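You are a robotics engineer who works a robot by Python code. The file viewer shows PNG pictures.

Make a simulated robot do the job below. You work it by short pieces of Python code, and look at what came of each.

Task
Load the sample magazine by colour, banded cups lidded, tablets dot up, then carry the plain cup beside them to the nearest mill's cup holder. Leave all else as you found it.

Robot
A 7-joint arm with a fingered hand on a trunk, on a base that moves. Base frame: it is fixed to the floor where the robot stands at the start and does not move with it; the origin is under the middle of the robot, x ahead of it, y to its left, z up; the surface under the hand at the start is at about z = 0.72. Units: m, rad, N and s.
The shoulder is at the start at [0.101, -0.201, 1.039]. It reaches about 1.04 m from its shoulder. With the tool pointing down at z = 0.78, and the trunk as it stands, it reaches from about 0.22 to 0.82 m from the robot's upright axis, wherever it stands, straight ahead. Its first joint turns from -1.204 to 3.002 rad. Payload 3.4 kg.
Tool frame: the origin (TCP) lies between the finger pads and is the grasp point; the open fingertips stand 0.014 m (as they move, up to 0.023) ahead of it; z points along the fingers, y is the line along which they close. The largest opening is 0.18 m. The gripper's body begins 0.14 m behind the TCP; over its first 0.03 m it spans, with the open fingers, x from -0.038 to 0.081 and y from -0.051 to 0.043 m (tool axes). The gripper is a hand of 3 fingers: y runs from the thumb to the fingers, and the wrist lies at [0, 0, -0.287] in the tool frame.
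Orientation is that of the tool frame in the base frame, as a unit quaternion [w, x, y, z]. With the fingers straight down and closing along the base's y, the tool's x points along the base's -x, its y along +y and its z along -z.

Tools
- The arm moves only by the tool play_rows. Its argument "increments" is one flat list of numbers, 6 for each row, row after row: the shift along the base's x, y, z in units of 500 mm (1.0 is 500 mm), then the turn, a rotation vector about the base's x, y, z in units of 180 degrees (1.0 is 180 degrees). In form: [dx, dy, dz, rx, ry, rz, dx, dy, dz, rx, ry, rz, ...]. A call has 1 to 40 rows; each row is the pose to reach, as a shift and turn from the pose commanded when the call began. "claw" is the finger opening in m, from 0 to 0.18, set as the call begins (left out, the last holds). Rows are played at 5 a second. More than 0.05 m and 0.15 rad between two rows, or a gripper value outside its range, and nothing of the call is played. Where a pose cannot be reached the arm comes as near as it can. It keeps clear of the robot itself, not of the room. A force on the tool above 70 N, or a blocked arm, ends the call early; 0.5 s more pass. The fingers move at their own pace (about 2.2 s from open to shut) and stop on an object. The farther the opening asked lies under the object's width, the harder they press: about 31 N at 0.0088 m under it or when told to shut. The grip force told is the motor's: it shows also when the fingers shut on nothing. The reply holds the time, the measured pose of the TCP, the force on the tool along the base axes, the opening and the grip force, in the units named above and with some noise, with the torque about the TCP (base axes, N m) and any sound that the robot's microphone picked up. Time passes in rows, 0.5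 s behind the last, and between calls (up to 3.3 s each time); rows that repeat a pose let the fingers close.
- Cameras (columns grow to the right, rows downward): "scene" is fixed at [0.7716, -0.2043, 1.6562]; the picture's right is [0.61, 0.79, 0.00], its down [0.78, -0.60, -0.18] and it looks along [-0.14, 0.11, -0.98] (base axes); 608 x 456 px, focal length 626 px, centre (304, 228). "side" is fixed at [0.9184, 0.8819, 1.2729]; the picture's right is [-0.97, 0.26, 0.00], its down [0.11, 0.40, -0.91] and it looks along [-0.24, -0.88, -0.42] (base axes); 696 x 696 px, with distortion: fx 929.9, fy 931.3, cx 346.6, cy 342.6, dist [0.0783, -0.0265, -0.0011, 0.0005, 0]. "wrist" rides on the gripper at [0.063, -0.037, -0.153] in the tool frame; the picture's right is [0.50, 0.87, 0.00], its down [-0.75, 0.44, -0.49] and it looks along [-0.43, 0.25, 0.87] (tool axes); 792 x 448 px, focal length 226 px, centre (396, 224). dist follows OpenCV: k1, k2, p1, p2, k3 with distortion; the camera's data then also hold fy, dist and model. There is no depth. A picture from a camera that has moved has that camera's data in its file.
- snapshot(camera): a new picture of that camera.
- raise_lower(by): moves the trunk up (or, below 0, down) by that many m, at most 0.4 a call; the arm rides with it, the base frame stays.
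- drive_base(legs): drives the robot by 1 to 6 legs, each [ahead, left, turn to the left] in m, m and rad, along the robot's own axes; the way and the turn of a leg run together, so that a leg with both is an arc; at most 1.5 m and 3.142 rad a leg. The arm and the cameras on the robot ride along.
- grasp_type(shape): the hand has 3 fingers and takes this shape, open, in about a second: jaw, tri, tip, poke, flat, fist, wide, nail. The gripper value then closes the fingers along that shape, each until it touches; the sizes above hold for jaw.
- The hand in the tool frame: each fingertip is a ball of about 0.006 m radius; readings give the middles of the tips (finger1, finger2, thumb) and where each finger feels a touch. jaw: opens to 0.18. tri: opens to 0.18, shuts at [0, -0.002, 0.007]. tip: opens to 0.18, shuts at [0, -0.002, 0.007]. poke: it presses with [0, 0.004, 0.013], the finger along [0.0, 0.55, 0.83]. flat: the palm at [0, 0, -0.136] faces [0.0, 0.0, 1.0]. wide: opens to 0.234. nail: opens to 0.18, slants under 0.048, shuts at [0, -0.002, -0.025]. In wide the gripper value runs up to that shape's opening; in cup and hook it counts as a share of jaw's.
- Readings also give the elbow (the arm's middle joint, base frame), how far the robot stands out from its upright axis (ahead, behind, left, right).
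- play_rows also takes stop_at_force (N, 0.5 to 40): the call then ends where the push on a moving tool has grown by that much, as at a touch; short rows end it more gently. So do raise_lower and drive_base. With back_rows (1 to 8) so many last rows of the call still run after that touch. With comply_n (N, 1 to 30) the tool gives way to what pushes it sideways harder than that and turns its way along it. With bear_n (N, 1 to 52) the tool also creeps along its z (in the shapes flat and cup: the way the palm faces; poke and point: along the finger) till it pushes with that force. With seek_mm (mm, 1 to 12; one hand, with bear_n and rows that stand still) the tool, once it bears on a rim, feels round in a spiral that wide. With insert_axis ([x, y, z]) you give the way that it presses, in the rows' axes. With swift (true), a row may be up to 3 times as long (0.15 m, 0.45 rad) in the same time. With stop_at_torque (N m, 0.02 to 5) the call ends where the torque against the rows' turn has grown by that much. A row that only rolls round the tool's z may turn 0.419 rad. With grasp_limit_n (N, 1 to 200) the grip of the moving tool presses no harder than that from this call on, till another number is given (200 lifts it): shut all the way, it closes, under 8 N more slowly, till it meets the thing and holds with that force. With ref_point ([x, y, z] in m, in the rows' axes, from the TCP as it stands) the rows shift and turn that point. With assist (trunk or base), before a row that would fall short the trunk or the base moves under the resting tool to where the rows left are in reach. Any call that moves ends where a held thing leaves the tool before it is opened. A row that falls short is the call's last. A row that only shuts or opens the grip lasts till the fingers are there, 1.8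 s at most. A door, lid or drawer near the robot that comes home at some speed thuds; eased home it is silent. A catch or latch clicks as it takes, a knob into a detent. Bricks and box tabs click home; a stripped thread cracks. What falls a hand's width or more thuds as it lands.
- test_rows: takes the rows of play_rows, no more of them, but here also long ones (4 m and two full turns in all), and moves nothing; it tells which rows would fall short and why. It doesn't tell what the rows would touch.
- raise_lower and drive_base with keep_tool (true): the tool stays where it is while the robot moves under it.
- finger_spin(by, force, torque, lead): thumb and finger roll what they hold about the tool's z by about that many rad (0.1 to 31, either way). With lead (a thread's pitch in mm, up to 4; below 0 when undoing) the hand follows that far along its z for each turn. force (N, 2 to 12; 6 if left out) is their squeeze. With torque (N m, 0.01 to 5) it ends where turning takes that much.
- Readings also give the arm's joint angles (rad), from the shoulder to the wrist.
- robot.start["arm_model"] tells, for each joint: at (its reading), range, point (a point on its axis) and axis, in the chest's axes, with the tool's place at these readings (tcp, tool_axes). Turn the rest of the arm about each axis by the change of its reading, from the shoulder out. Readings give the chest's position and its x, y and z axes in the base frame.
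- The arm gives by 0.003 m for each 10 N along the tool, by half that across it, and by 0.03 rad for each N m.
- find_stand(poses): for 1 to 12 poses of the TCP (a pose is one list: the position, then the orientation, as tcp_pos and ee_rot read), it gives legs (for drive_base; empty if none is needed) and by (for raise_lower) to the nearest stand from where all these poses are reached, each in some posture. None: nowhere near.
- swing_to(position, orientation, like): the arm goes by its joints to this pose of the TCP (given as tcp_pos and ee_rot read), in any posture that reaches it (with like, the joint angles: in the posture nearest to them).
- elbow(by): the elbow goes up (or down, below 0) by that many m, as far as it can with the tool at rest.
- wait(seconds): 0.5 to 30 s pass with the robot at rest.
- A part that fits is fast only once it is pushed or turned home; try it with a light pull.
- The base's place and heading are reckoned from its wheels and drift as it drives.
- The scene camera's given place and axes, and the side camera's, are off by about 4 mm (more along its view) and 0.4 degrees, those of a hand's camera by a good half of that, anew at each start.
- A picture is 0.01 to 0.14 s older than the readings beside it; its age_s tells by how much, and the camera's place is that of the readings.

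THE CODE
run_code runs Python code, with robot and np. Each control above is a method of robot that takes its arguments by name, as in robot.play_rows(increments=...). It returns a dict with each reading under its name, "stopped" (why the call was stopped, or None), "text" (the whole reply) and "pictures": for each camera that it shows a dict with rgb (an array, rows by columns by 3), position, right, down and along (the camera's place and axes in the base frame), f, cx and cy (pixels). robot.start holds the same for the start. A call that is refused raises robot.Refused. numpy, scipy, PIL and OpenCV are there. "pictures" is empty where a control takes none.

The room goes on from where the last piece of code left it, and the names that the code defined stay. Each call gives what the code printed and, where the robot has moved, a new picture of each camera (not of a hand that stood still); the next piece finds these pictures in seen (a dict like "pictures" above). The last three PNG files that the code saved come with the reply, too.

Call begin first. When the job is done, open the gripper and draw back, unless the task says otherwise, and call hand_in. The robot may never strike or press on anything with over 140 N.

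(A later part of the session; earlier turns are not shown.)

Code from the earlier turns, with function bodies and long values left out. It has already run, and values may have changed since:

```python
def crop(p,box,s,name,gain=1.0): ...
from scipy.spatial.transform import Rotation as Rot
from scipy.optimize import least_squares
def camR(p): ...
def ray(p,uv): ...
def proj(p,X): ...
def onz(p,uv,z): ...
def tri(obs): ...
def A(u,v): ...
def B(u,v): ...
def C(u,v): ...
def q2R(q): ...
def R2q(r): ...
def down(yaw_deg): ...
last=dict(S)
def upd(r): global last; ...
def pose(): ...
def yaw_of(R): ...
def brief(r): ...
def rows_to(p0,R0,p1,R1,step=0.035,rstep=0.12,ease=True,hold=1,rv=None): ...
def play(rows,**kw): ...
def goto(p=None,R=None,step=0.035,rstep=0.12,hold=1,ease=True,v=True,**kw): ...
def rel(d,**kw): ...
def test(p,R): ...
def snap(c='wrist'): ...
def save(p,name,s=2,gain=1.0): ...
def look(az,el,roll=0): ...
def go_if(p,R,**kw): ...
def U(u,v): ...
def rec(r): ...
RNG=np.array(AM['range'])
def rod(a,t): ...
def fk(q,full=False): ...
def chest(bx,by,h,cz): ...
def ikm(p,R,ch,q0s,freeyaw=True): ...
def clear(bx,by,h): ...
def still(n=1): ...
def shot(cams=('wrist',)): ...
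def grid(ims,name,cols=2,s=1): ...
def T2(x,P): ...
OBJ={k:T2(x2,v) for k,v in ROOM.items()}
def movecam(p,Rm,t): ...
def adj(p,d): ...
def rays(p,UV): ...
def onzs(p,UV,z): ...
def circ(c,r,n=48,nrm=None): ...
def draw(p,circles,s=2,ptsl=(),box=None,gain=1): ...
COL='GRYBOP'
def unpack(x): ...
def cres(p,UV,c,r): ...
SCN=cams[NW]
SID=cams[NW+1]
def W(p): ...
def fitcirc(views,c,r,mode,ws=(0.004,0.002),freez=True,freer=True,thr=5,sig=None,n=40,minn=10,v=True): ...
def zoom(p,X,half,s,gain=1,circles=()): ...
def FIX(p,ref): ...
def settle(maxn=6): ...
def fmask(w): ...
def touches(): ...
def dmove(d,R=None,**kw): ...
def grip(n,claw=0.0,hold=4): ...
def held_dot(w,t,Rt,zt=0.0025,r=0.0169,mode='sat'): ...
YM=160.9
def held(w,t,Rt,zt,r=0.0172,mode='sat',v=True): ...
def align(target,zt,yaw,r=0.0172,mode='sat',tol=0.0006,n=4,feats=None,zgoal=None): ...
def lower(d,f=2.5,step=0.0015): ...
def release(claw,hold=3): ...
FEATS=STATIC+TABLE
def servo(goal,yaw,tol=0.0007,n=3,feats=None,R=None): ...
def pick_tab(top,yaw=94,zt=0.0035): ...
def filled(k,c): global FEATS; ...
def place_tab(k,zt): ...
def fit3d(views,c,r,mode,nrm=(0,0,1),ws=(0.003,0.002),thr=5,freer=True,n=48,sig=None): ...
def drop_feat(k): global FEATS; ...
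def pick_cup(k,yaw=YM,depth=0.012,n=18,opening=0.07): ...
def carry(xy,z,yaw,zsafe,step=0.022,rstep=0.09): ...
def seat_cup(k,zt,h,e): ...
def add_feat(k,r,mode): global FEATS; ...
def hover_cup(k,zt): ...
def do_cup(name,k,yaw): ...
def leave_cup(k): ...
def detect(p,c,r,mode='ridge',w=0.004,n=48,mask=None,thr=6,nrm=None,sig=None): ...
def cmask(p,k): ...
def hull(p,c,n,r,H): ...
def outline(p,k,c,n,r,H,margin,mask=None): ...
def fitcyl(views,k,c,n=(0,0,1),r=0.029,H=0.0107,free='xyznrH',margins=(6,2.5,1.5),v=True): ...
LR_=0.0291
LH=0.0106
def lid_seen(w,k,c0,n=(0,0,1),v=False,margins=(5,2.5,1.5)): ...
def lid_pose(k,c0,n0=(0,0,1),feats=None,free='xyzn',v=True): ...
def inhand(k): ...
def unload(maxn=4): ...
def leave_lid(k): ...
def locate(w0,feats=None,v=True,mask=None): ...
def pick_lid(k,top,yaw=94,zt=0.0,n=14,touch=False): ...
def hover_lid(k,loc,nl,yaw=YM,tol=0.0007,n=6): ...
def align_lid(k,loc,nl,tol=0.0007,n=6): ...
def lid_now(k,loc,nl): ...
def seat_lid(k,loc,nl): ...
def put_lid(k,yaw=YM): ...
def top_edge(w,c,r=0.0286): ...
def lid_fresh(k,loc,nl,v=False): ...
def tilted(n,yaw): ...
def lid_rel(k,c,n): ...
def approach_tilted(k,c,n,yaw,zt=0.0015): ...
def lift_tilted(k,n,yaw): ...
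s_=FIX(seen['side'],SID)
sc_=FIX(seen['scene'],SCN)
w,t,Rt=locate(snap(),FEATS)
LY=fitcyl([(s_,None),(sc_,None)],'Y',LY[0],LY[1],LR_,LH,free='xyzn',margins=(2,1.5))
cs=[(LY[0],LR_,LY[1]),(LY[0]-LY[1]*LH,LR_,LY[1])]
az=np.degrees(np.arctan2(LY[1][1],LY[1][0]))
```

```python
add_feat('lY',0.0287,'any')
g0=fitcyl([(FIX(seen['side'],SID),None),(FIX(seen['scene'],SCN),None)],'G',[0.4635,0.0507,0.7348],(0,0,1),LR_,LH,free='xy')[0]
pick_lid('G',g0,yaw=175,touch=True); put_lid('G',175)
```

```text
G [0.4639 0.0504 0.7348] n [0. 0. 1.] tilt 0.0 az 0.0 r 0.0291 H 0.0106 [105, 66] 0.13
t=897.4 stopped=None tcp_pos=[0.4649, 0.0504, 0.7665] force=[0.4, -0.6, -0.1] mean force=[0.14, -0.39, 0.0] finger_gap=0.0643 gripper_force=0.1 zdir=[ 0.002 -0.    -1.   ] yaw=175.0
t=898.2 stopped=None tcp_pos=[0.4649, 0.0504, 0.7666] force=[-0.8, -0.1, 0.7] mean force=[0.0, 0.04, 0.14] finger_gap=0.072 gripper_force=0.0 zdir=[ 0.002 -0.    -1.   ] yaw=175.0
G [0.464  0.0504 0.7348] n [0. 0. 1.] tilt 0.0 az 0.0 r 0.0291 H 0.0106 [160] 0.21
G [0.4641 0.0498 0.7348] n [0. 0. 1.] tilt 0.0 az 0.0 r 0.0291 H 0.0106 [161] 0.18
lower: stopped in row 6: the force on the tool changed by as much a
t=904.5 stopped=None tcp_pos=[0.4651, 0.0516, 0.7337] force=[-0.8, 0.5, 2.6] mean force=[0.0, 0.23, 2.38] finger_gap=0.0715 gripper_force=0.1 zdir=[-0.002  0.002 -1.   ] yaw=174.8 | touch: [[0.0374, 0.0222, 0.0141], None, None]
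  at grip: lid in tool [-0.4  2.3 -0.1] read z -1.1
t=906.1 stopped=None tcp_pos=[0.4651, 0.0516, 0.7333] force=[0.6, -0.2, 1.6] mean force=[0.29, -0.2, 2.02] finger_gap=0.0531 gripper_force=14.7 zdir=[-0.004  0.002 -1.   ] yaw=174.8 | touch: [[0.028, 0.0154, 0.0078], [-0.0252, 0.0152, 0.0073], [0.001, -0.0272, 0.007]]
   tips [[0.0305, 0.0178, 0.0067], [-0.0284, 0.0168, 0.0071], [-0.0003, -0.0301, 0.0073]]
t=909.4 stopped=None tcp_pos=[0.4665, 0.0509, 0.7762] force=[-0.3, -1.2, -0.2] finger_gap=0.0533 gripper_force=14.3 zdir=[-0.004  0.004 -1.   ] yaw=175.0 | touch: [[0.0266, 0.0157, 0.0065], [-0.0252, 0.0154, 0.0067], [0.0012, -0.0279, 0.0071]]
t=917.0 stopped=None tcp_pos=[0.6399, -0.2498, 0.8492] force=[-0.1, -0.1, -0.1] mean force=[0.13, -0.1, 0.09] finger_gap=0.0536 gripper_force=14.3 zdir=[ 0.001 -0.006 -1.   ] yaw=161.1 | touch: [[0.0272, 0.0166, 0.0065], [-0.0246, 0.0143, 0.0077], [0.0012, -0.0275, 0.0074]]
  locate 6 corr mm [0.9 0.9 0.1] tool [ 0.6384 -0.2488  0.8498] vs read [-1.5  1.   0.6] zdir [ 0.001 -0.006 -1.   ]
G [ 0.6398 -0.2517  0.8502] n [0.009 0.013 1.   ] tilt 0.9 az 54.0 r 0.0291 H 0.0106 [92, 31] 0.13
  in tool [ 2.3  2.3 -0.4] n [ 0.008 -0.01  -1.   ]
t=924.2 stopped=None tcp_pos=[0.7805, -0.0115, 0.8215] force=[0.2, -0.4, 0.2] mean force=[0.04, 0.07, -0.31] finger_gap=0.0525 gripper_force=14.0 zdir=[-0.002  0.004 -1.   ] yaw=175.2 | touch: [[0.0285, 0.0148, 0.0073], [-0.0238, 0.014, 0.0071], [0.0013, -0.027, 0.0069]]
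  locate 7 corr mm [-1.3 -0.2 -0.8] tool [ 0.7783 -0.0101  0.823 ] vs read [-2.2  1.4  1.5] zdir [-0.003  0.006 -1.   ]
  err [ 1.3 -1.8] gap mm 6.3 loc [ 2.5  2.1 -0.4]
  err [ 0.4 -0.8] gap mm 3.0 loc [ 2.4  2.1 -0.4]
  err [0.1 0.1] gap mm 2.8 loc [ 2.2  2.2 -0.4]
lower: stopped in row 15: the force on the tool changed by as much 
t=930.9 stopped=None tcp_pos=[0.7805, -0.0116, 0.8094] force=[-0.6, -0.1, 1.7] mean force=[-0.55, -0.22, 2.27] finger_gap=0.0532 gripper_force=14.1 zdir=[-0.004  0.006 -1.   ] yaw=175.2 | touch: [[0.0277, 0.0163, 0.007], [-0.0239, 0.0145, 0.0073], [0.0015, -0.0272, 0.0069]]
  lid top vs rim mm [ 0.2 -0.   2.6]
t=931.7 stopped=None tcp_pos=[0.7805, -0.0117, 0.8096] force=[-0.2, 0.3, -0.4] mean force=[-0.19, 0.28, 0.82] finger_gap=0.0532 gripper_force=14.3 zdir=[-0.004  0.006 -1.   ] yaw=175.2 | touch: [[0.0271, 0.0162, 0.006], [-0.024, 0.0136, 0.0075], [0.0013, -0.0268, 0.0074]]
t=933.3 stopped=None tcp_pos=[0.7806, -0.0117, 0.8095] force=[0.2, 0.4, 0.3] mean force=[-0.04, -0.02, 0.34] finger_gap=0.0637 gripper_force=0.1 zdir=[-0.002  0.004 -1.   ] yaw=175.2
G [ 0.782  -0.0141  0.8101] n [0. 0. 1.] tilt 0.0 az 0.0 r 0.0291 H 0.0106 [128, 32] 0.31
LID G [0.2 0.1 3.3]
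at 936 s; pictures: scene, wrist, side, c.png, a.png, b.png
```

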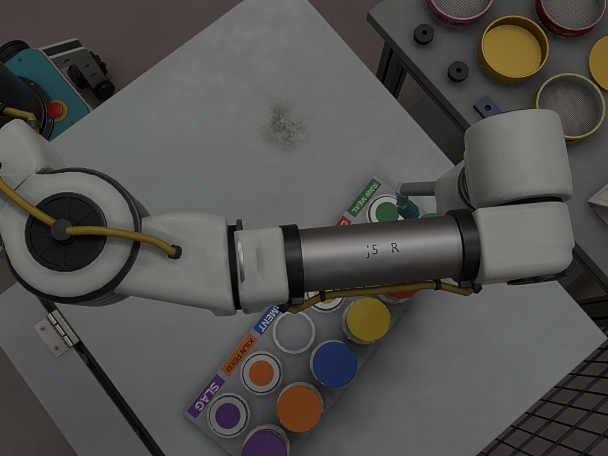

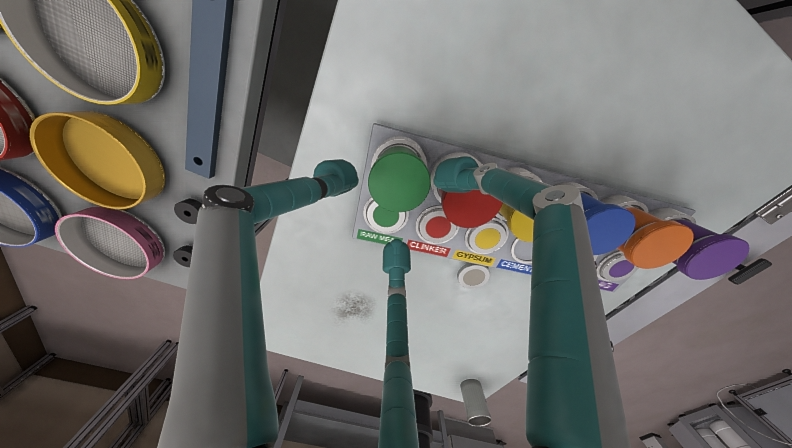

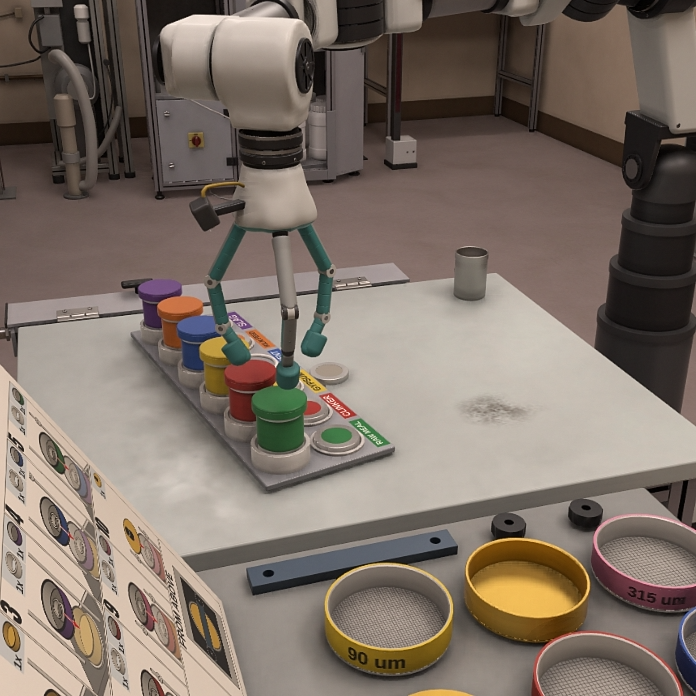

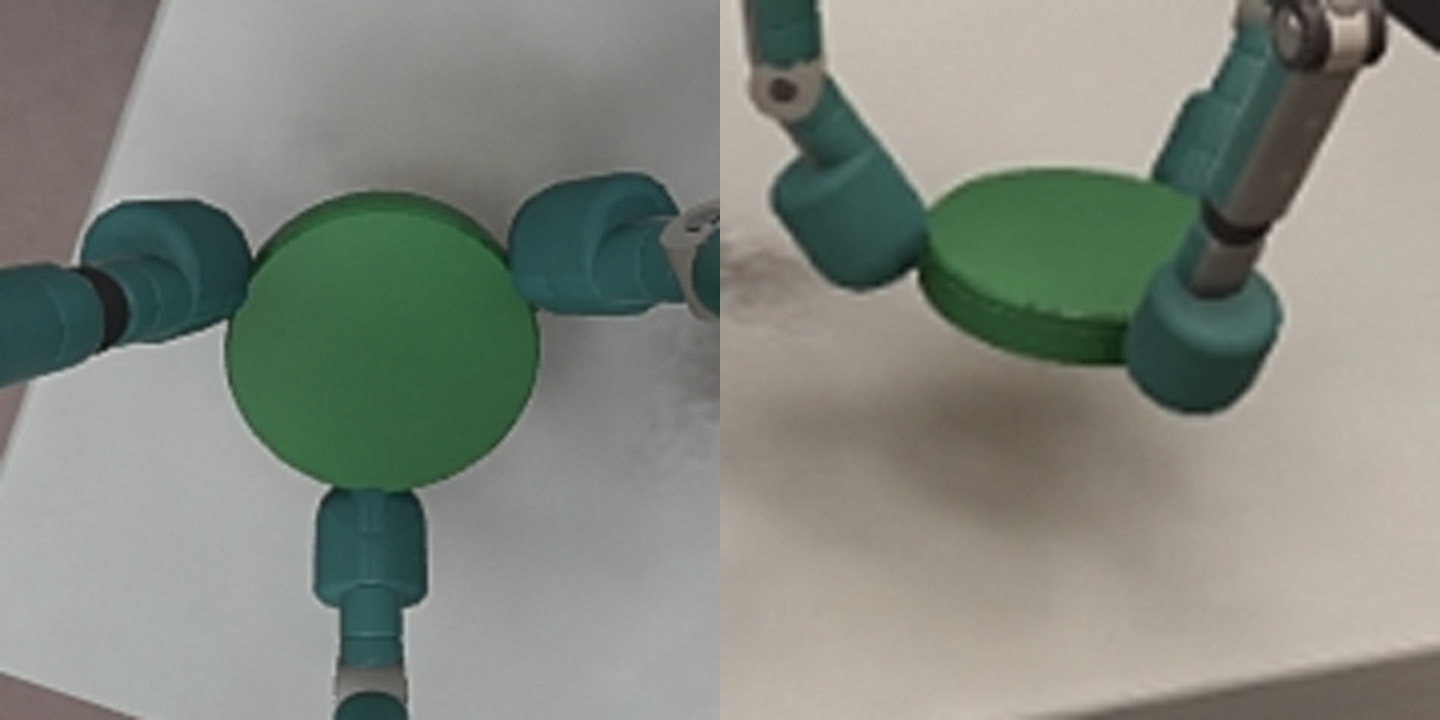

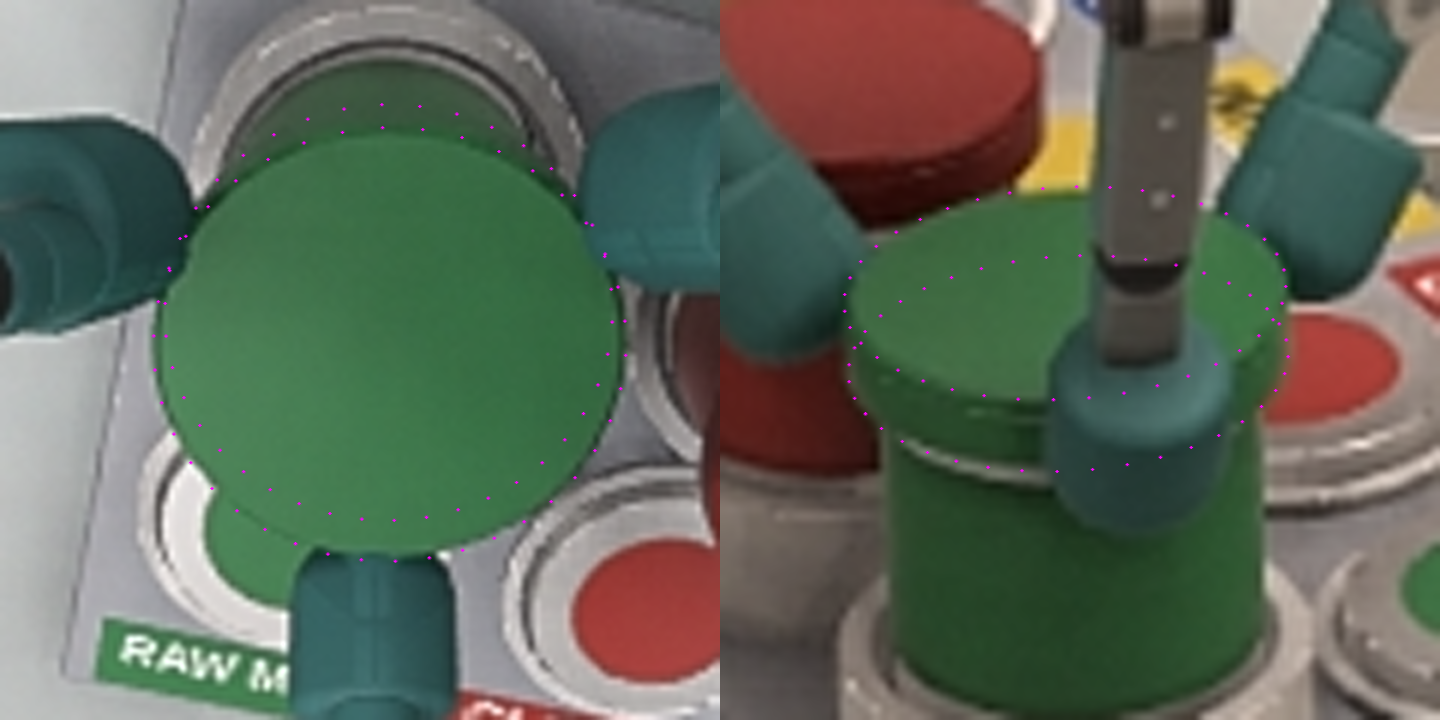

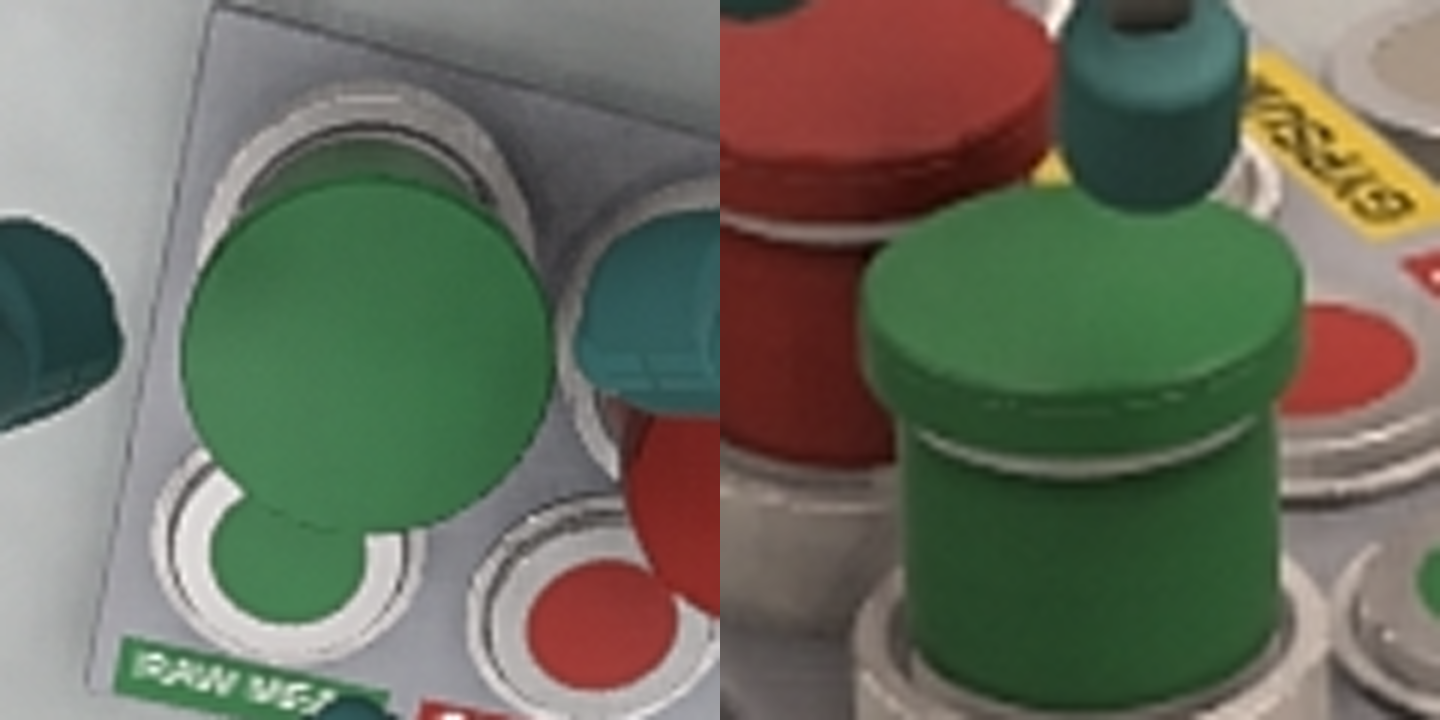

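```python
add_feat('lG',0.0287,'any')
U_=np.array([np.cos(np.radians(10.9)),np.sin(np.radians(10.9)),0]); V_=np.array([-U_[1],U_[0],0])
def tab_seen(w,c,r=0.0178,extra=()):
    res=fitcirc([(w,fmask(w))]+list(extra),c,r,'any',ws=(0.003,0.002),freez=False,v=True); return res[0]
c=OBJ['bluetab']; g=c-U_*0.010
carry(g,0.76,YM,0.86); release(0.068,2)
w,t,Rt=locate(snap(),FEATS); c=tab_seen(w,c); g=c-U_*0.010
servo([g[0],g[1],0.7495],YM,tol=0.001)
w,t,Rt=locate(snap(),FEATS)
grid([zoom(w,t,90,4),zoom(FIX(snap('side'),SID),t,45,8)],'a.png')
lower(0.017,f=2)
w,t,Rt=locate(snap(),FEATS)
grid([zoom(w,t,90,4),zoom(FIX(snap('side'),SID),t,45,8)],'b.png')
```

```text
t=943.3 stopped=None tcp_pos=[0.6558, -0.2053, 0.7609] force=[-1.0, -0.8, 0.2] mean force=[-0.2, -0.09, -0.21] finger_gap=0.0638 gripper_force=0.0 zdir=[ 0.  0. -1.] yaw=161.0
t=944.1 stopped=None tcp_pos=[0.6559, -0.2053, 0.761] force=[-0.3, 0.4, -0.7] mean force=[0.08, 0.0, -0.35] finger_gap=0.0677 gripper_force=0.0 zdir=[ 0.  0. -1.] yaw=161.0
  locate 7 corr mm [-0.   0.8 -0.6] tool [ 0.6557 -0.2045  0.7619] vs read [-0.2  0.8  0.9] zdir [-0.  0. -1.]
[ 0.6657 -0.2058  0.7328] 0.0179 42 0.08
  servo err [  0.2  -3.2 -12.4]
  servo err [0.8 0.1 0.7]
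  locate 6 corr mm [0.2 2.2 0.4] tool [ 0.6551 -0.2077  0.7488] vs read [-0.4  0.2  1.5] zdir [-0.003 -0.001 -1.   ]
lower: stopped in row 12: the force on the tool changed by as much 
t=949.6 stopped=None tcp_pos=[0.6569, -0.2105, 0.735] force=[-1.0, -0.2, 2.5] mean force=[0.43, 0.31, 1.8] finger_gap=0.0682 gripper_force=0.0 zdir=[-0.002 -0.002 -1.   ] yaw=161.0 | touch: [[0.0359, 0.02, 0.0151], None, None]
  locate 6 corr mm [ 0.9  0.3 -0.7] tool [ 0.6557 -0.2079  0.7352] vs read [-1.2  2.6  0.2] zdir [-0.002 -0.004 -1.   ]
at 950 s; pictures: scene, wrist, side, a.png, b.png
```

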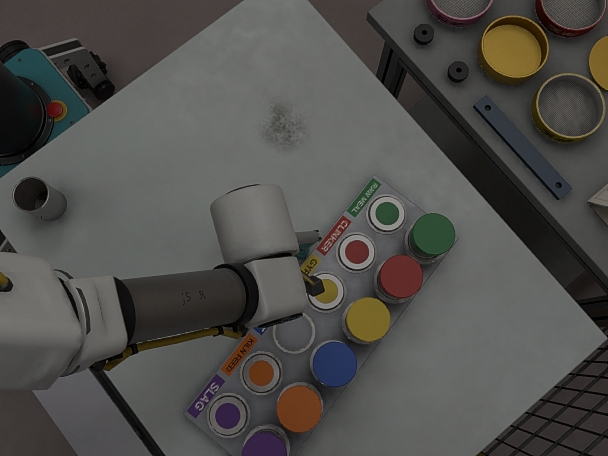

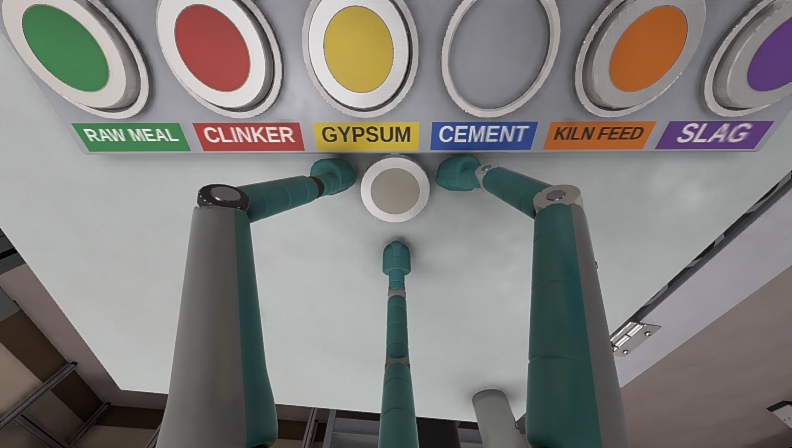

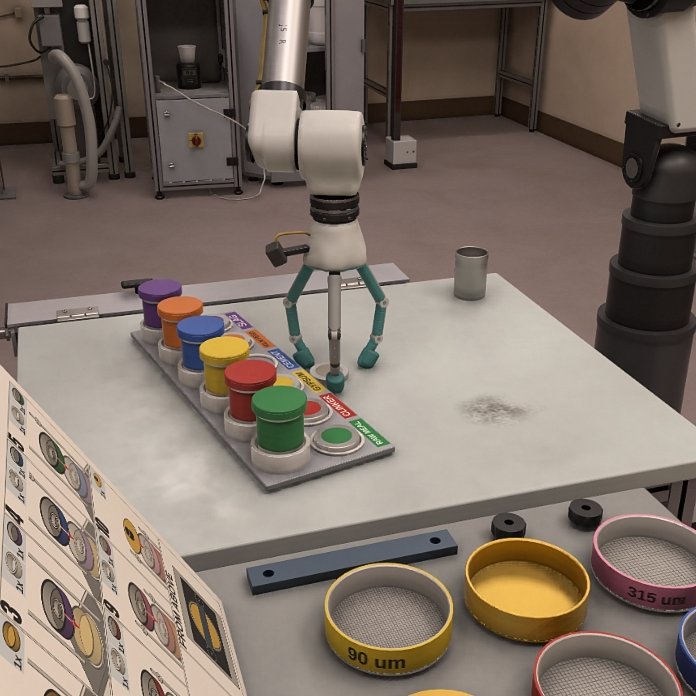

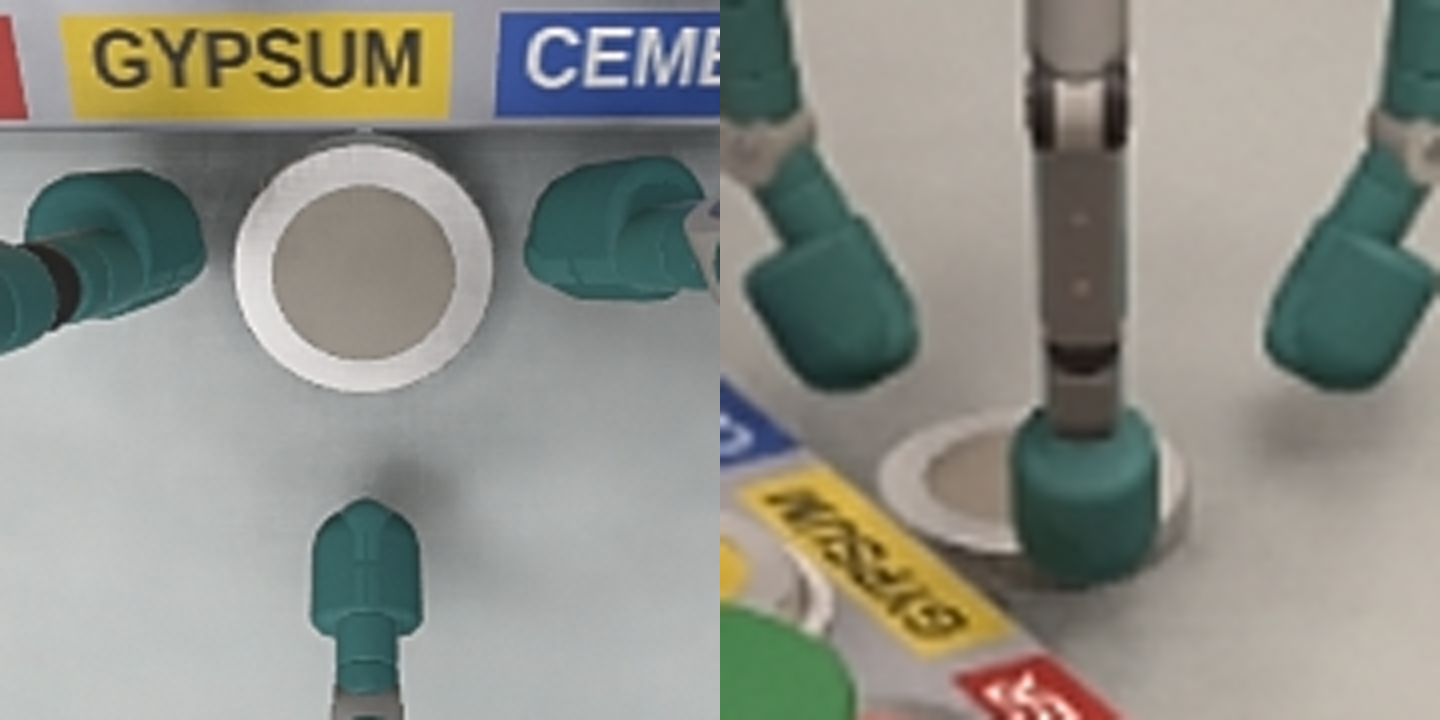

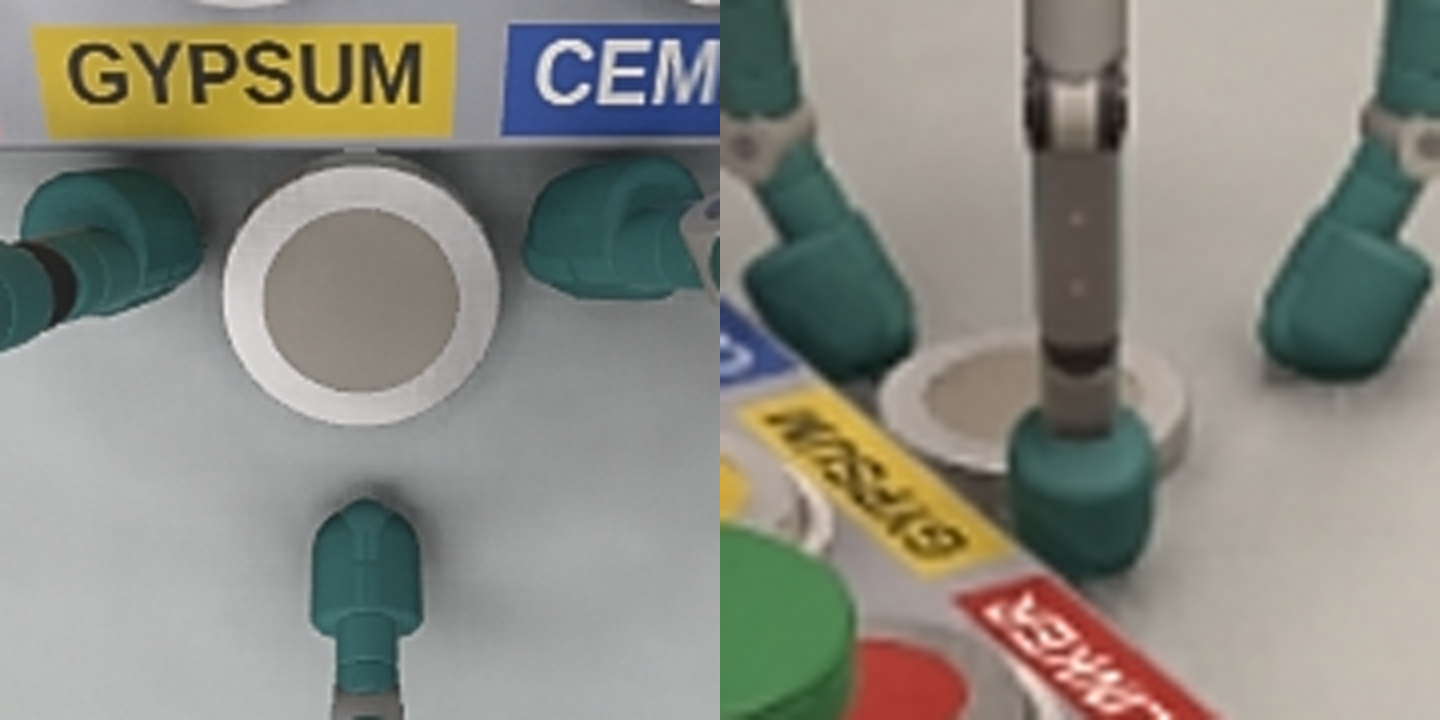

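```python
dmove([0,0,0.0008],v=False)
grip(6)
dmove(-U_*0.04+[0,0,0.001],step=0.004); settle(); brief(last)
w,t,Rt=locate(snap(),FEATS); c=tab_seen(w,t+Rt.apply([0.004,-0.002,0.003])); print(np.round(Rt.inv().apply(c-t)*1e3,1))
grid([zoom(w,t,90,4),zoom(FIX(snap('side'),SID),t,45,8)],'b.png')
```

```text
t=952.2 stopped=None tcp_pos=[0.6559, -0.2084, 0.7349] force=[0.8, 0.2, -0.5] mean force=[-0.08, 0.2, 0.17] finger_gap=0.0482 gripper_force=6.1 zdir=[-0.002 -0.002 -1.   ] yaw=161.0 | touch: [[0.0271, 0.0142, 0.0075], [-0.0128, 0.0084, 0.0094], [0.0019, -0.0297, 0.0077]]
   tips [[0.0311, 0.0175, 0.0075], [-0.0166, 0.0107, 0.0075], [-0.0003, -0.0353, 0.0075]]
t=955.2 stopped=None tcp_pos=[0.6164, -0.2161, 0.7354] force=[-0.3, 0.3, 0.0] finger_gap=0.0475 gripper_force=6.1 zdir=[-0.002  0.    -1.   ] yaw=161.0 | touch: [[0.0276, 0.0134, 0.0072], [-0.0107, 0.0082, 0.0067], [0.0018, -0.0299, 0.0074]]
t=955.7 stopped=None tcp_pos=[0.6163, -0.2162, 0.7354] force=[-0.3, -1.1, 0.7] mean force=[-0.09, -0.19, 0.13] finger_gap=0.0475 gripper_force=6.1 zdir=[-0.002 -0.002 -1.   ] yaw=161.0 | touch: [[0.0263, 0.0144, 0.007], [-0.0118, 0.0063, 0.0066], [0.0029, -0.0288, 0.0074]]
  locate 0 corr mm [0. 0. 0.] tool [ 0.6169 -0.2161  0.7356] vs read [0.6 0.1 0.2] zdir [-0.004 -0.003 -1.   ]
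[ 0.6228 -0.2153  0.7326] 0.0207 17 0.55
[ 5.3 -2.6  3. ]
at 956 s; pictures: scene, wrist, side, b.png
```

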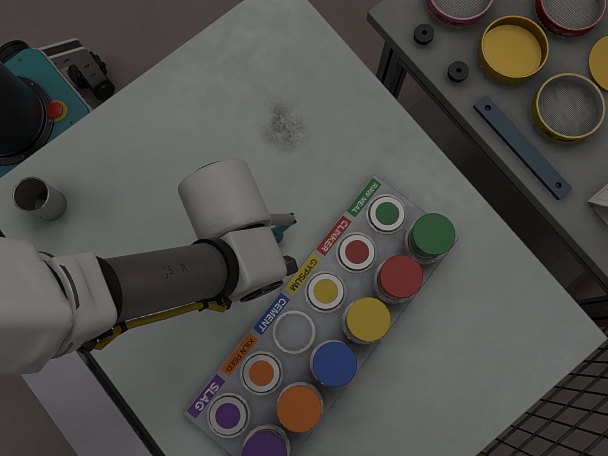

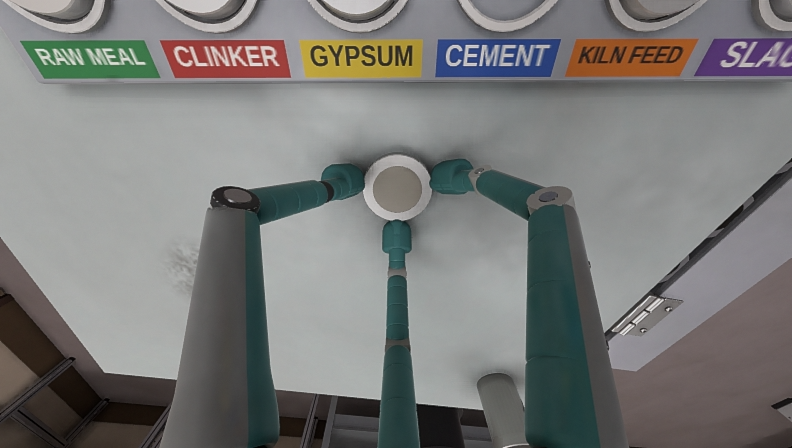

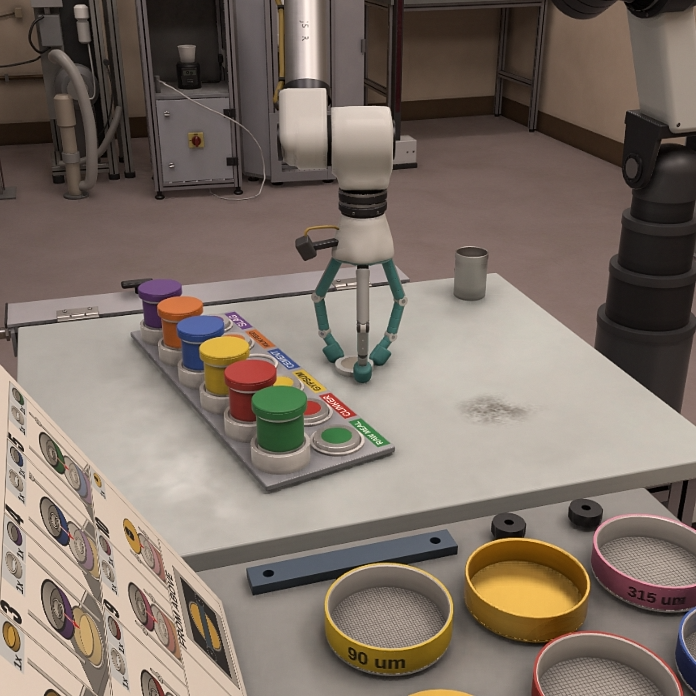

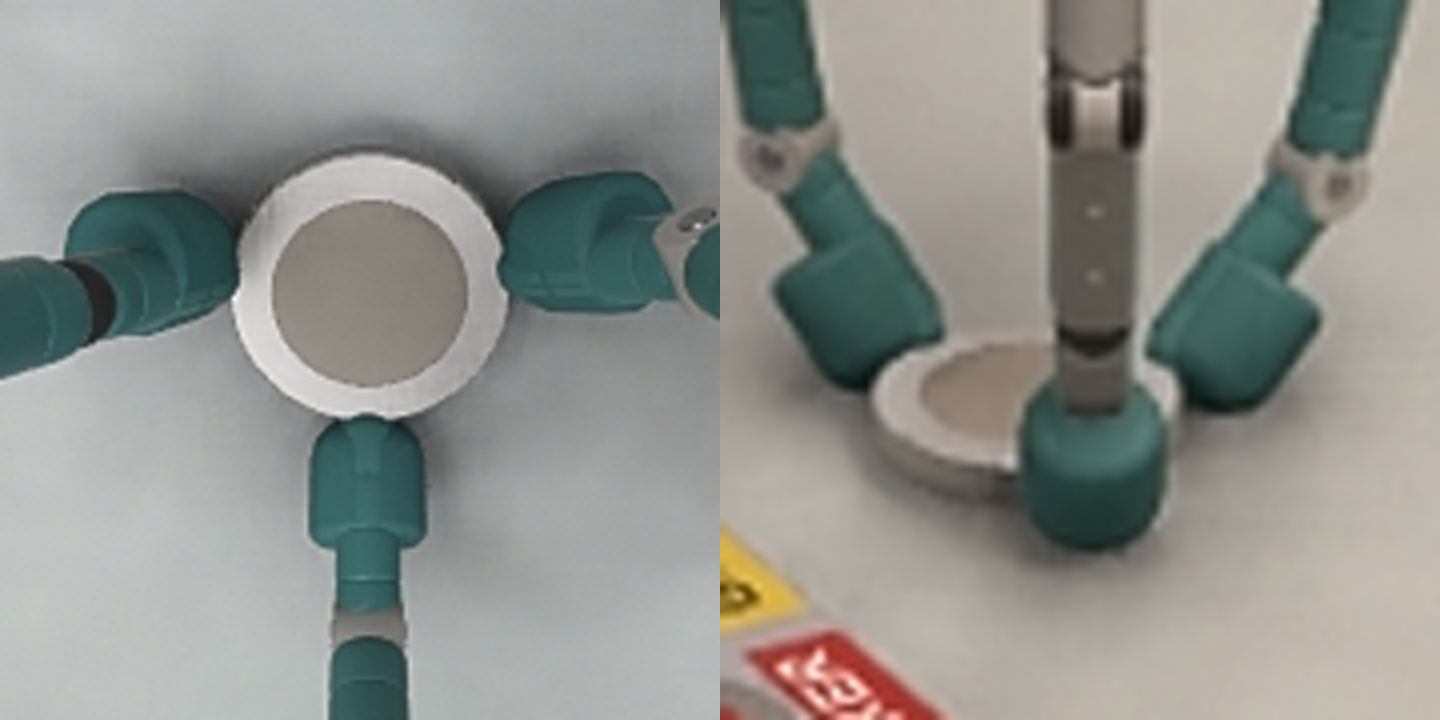

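```python
release(0.08); dmove([0,0,0.04],step=0.012,v=False); settle()
w,t,Rt=locate(snap(),FEATS); OBJ['bluetab']=tab_seen(w,np.r_[OBJ['bluetab'][:2],0.7328]-U_*0.04,extra=[(FIX(snap('side'),SID),None)])
def horiz(pitch,roll=0):
    a=np.radians(pitch); z=U_*np.cos(a)-np.array([0,0,np.sin(a)]); y=U_*np.sin(a)+np.array([0,0,np.cos(a)])
    return Rot.from_matrix(np.c_[np.cross(y,z),y,z])*Rot.from_euler('z',roll,degrees=True)
NOTCH=(OBJ['lG']+OBJ['lR'])/2; print(NOTCH)
go_if([0.66,-0.10,0.92],down(230),claw=0.04,v=False); print(last['joint angles'])
print(test([0.70,-0.08,0.92],horiz(45)))
print(test([0.70,-0.08,0.92],horiz(5)))
```

```text
t=957.5 stopped=None tcp_pos=[0.6163, -0.2162, 0.7357] force=[-0.3, -0.5, -0.3] mean force=[-0.05, 0.0, -0.04] finger_gap=0.0798 gripper_force=0.0 zdir=[-0.002 -0.002 -1.   ] yaw=161.0
  locate 1 corr mm [-0.1  0.2 -0.2] tool [ 0.6164 -0.216   0.7755] vs read [-1.3  0.4  0.6] zdir [-0.002 -0.    -1.   ]
[ 0.6278 -0.2149  0.7328] 0.0179 78 0.15
[ 0.7888 -0.0506  0.8099]
[0.703, 1.983, -0.979, 1.613, -1.246, 1.267, -1.183]
every row is in reach
fingertips at the last pose, as now bent (base frame): [[0.708, -0.056, 0.924], [0.716, -0.1, 0.923], [0.685, -0.083, 0.896]]
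every row is in reach
fingertips at the last pose, as now bent (base frame): [[0.702, -0.057, 0.932], [0.711, -0.101, 0.932], [0.703, -0.079, 0.893]]
at 963 s; pictures: scene, wrist, side
```

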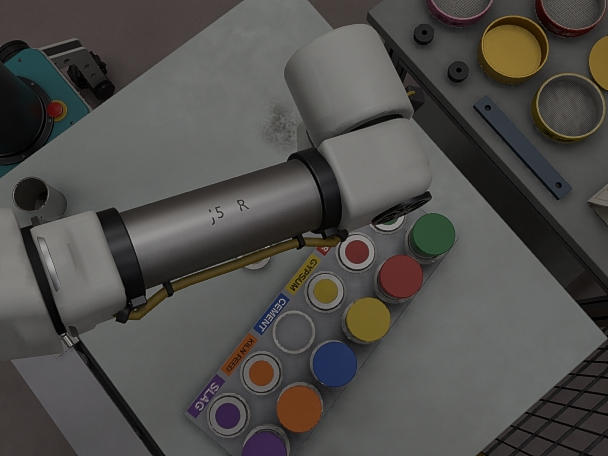

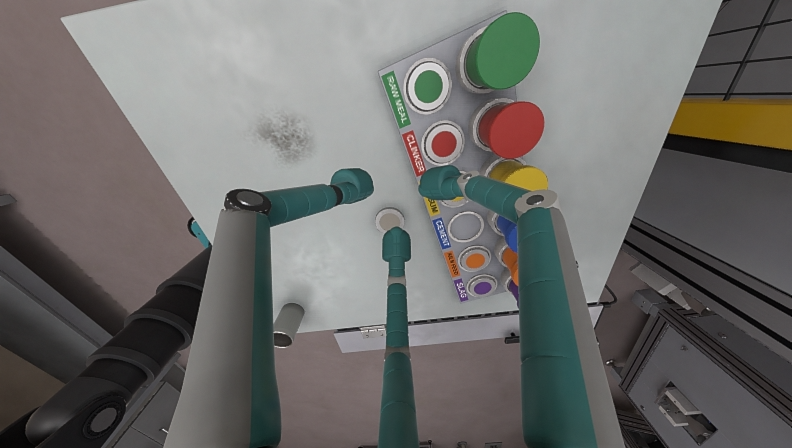

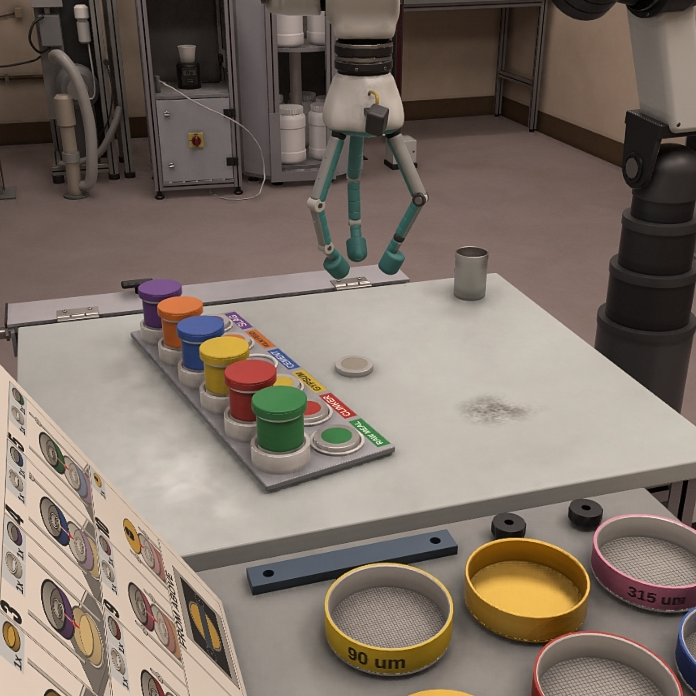

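```python
P1=np.r_[(NOTCH-U_*0.07)[:2],0.92]
go_if(P1,horiz(45),step=0.02,rstep=0.1); print(last['joint angles'],last['elbow'])
go_if(P1,horiz(5),step=0.02,rstep=0.1); settle(); print(last['joint angles'],last['elbow'],last["joints allow a turn about the tool's z of"] if "joints allow a turn about the tool's z of" in last else '')
print(test(NOTCH-U_*0.027+[0,0,0.007],horiz(5)))
```

```text
t=966.1 stopped=None tcp_pos=[0.7177, -0.0634, 0.9201] force=[0.1, 0.3, -0.3] finger_gap=0.0406 gripper_force=0.0 zdir=[ 0.696  0.134 -0.706] yaw=280.8
[0.45, 1.944, -0.735, 2.016, -2.218, 1.278, -1.243] [0.5806, -0.3977, 1.3139]
t=969.4 stopped=None tcp_pos=[0.7212, -0.0644, 0.9187] force=[0.1, -1.0, 0.2] finger_gap=0.0406 gripper_force=0.1 zdir=[ 0.977  0.19  -0.095] yaw=281.0
[-0.819, 1.916, 0.096, 2.093, -2.861, 1.909, -0.63] [0.5768, -0.2542, 1.2579] 
would fall short: row 2, 3 (row 2: joint 1 at its end (1 is at the shoulder); short by 0.009 m and 0.0 rad; another posture of the arm reaches the last pose; with assist the robot looks for a place from which the rows are in reach)
fingertips at the last pose, as now bent (base frame): [[0.765, -0.032, 0.83], [0.774, -0.077, 0.83], [0.767, -0.055, 0.791]]
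at 970 s; pictures: scene, wrist, side
```

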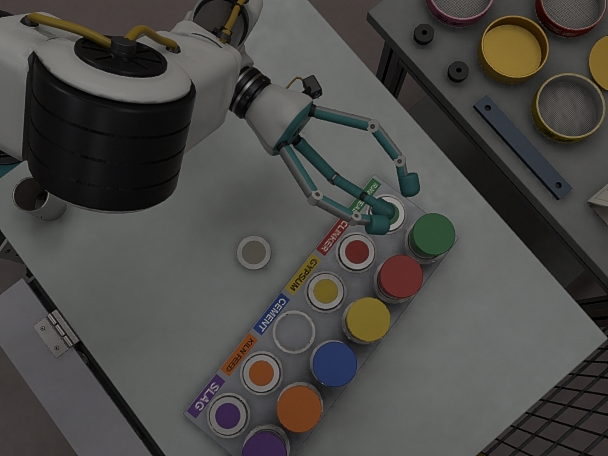

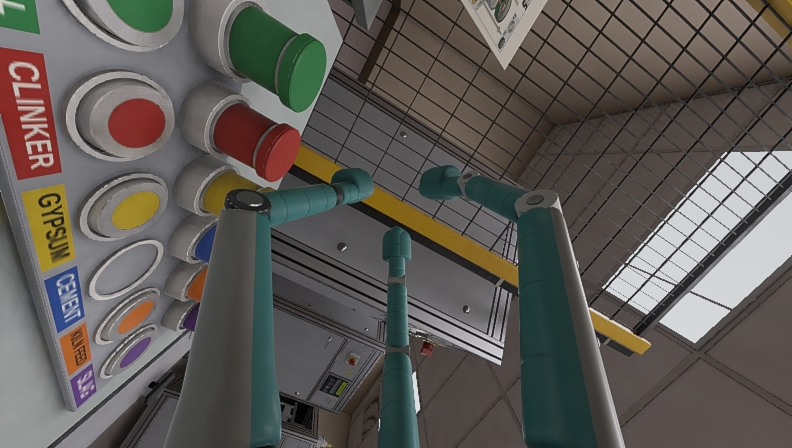

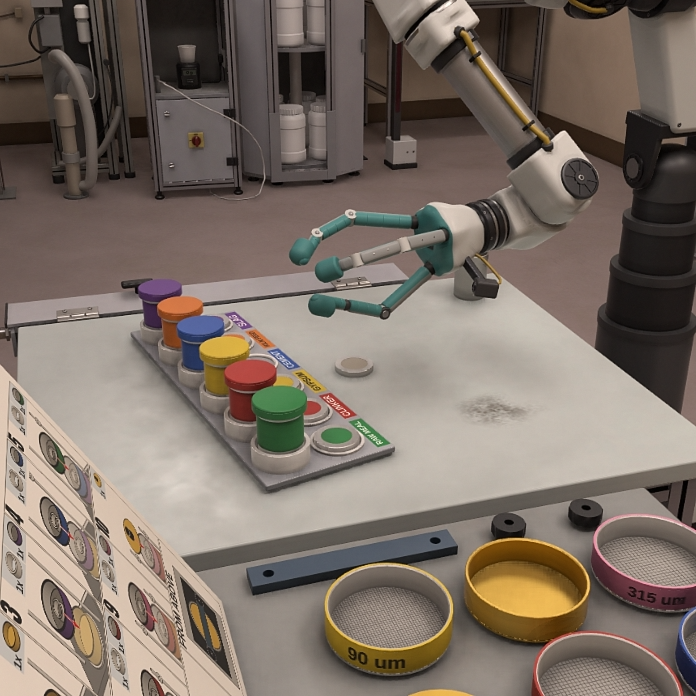

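```python
bx,by,hh=last['robot x, y, heading']
def ik2(p,R,cz,q0,ret=False):
    c,CR=chest(bx,by,hh,cz); c=c+[0.004,0,0]; pl=CR.T@(np.array(p)-c); Rl=CR.T@R.as_matrix()
    def f(q):
        pp,RR=fk(q); m=np.minimum(q-RNG[:,0],RNG[:,1]-q)
        return np.r_[(pp-pl)*1000,Rot.from_matrix(Rl@RR.T).as_rotvec()*300,np.exp(-m/0.15)]
    s=least_squares(f,np.clip(q0,RNG[:,0]+.01,RNG[:,1]-.01),bounds=(RNG[:,0],RNG[:,1])); q=s.x
    m=np.minimum(q-RNG[:,0],RNG[:,1]-q); e=np.linalg.norm(s.fun[:6])
    return (round(float(m.min()),2) if e<1 else -1),q
q0=np.array(last['joint angles'])
for a,b in zip(COL,COL[1:]):
    N=(OBJ['l'+a]+OBJ['l'+b])/2
    print(a+b,[(cz,ik2(N-U_*0.027+[0,0,0.007],horiz(7),cz,q0)[0],ik2(N-U_*0.07+[0,0,0.05],horiz(7),cz,q0)[0]) for cz in (1.2,1.1,1.03)])
for cz in (1.2,1.1,1.03): print(cz,*ik2((OBJ['lG']+OBJ['lR'])/2-U_*0.027+[0,0,0.007],horiz(7),cz,q0), *ik2((OBJ['lO']+OBJ['lP'])/2-U_*0.027+[0,0,0.007],horiz(7),cz,q0))
```

```text
GR [(1.2, -1, -1), (1.1, 0.26, 0.28), (1.03, 0.23, 0.17)]
RY [(1.2, -1, 0.03), (1.1, 0.21, 0.23), (1.03, 0.15, 0.07)]
YB [(1.2, -1, 0.04), (1.1, 0.14, 0.17), (1.03, 0.09, 0.03)]
BO [(1.2, -1, -1), (1.1, 0.04, 0.08), (1.03, 0.04, 0.04)]
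OP [(1.2, -1, -1), (1.1, -1, -1), (1.03, -1, -1)]
1.2 -1 [-1.1519  2.0282  0.1741  1.8331 -2.7865  1.6273 -0.4239] -1 [-1.1519  1.9835 -0.4164  1.9881 -2.8623  1.6364  0.153 ]
1.1 0.26 [-0.7895  2.2726 -0.2015  2.0013 -2.6042  1.6145 -0.1956] -1 [-1.1519  2.168  -0.6494  2.139  -2.8623  1.7092  0.5499]
1.03 0.23 [-0.3406  2.3079 -0.4485  2.1873 -2.6341  1.5972 -0.2337] -1 [-1.1519  2.2724 -0.8166  2.2372 -2.8623  1.723   0.8464]
at 970 s; pictures: none, as the robot has not moved
```

```python
r=upd(robot.raise_lower(by=-0.1,keep_tool=True)); brief(r); print(r['joint angles'],r['chest position']); settle()
print(test(NOTCH-U_*0.027+[0,0,0.007],horiz(7)))
if go_if(NOTCH-U_*0.075+[0,0,0.03],horiz(7),step=0.015):
    settle(); print(last['joint angles'],last['elbow'])
    p0,R0=pose()
    for sg in (1,-1):
        rows=[np.r_[0,0,0.1*i/20,R0.apply([0,0,sg*i/20*0.999])] for i in range(1,21)]
        print(sg,robot.test_rows(increments=[float(x) for x in np.ravel(rows)])['text'])
```

```text
t=972.3 stopped=None tcp_pos=[0.7213, -0.0649, 0.9186] force=[-0.5, 0.2, -0.2] finger_gap=0.0406 gripper_force=0.0 zdir=[ 0.978  0.185 -0.096] yaw=280.7
[-0.201, 2.173, -0.368, 2.292, -2.662, 1.803, -0.522] [0.0222, -0.3566, 1.0958]
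every row is in reach
fingertips at the last pose, as now bent (base frame): [[0.767, -0.032, 0.83], [0.775, -0.076, 0.83], [0.767, -0.055, 0.791]]
t=975.5 stopped=None tcp_pos=[0.7152, -0.0636, 0.8419] force=[-0.1, 0.0, 0.8] finger_gap=0.0406 gripper_force=0.0 zdir=[ 0.976  0.186 -0.108] yaw=280.8
[-0.674, 2.283, -0.195, 2.175, -2.571, 1.765, -0.213] [0.5147, -0.1325, 1.2248]
1 every row is in reach
fingertips at the last pose, as now bent (base frame): [[0.725, -0.085, 0.877], [0.717, -0.041, 0.877], [0.725, -0.063, 0.916]]
-1 would fall short: row 20 (row 20: joint 2, 7 at its end (1 is at the shoulder); short by 0.004 m and 0.14 rad; another posture of the arm reaches the last pose; with assist the robot looks for a place from which the rows are in reach)
fingertips at the last pose, as now bent (base frame): [[0.725, -0.085, 0.877], [0.717, -0.041, 0.877], [0.725, -0.063, 0.916]]
at 976 s; pictures: scene, wrist, side
```

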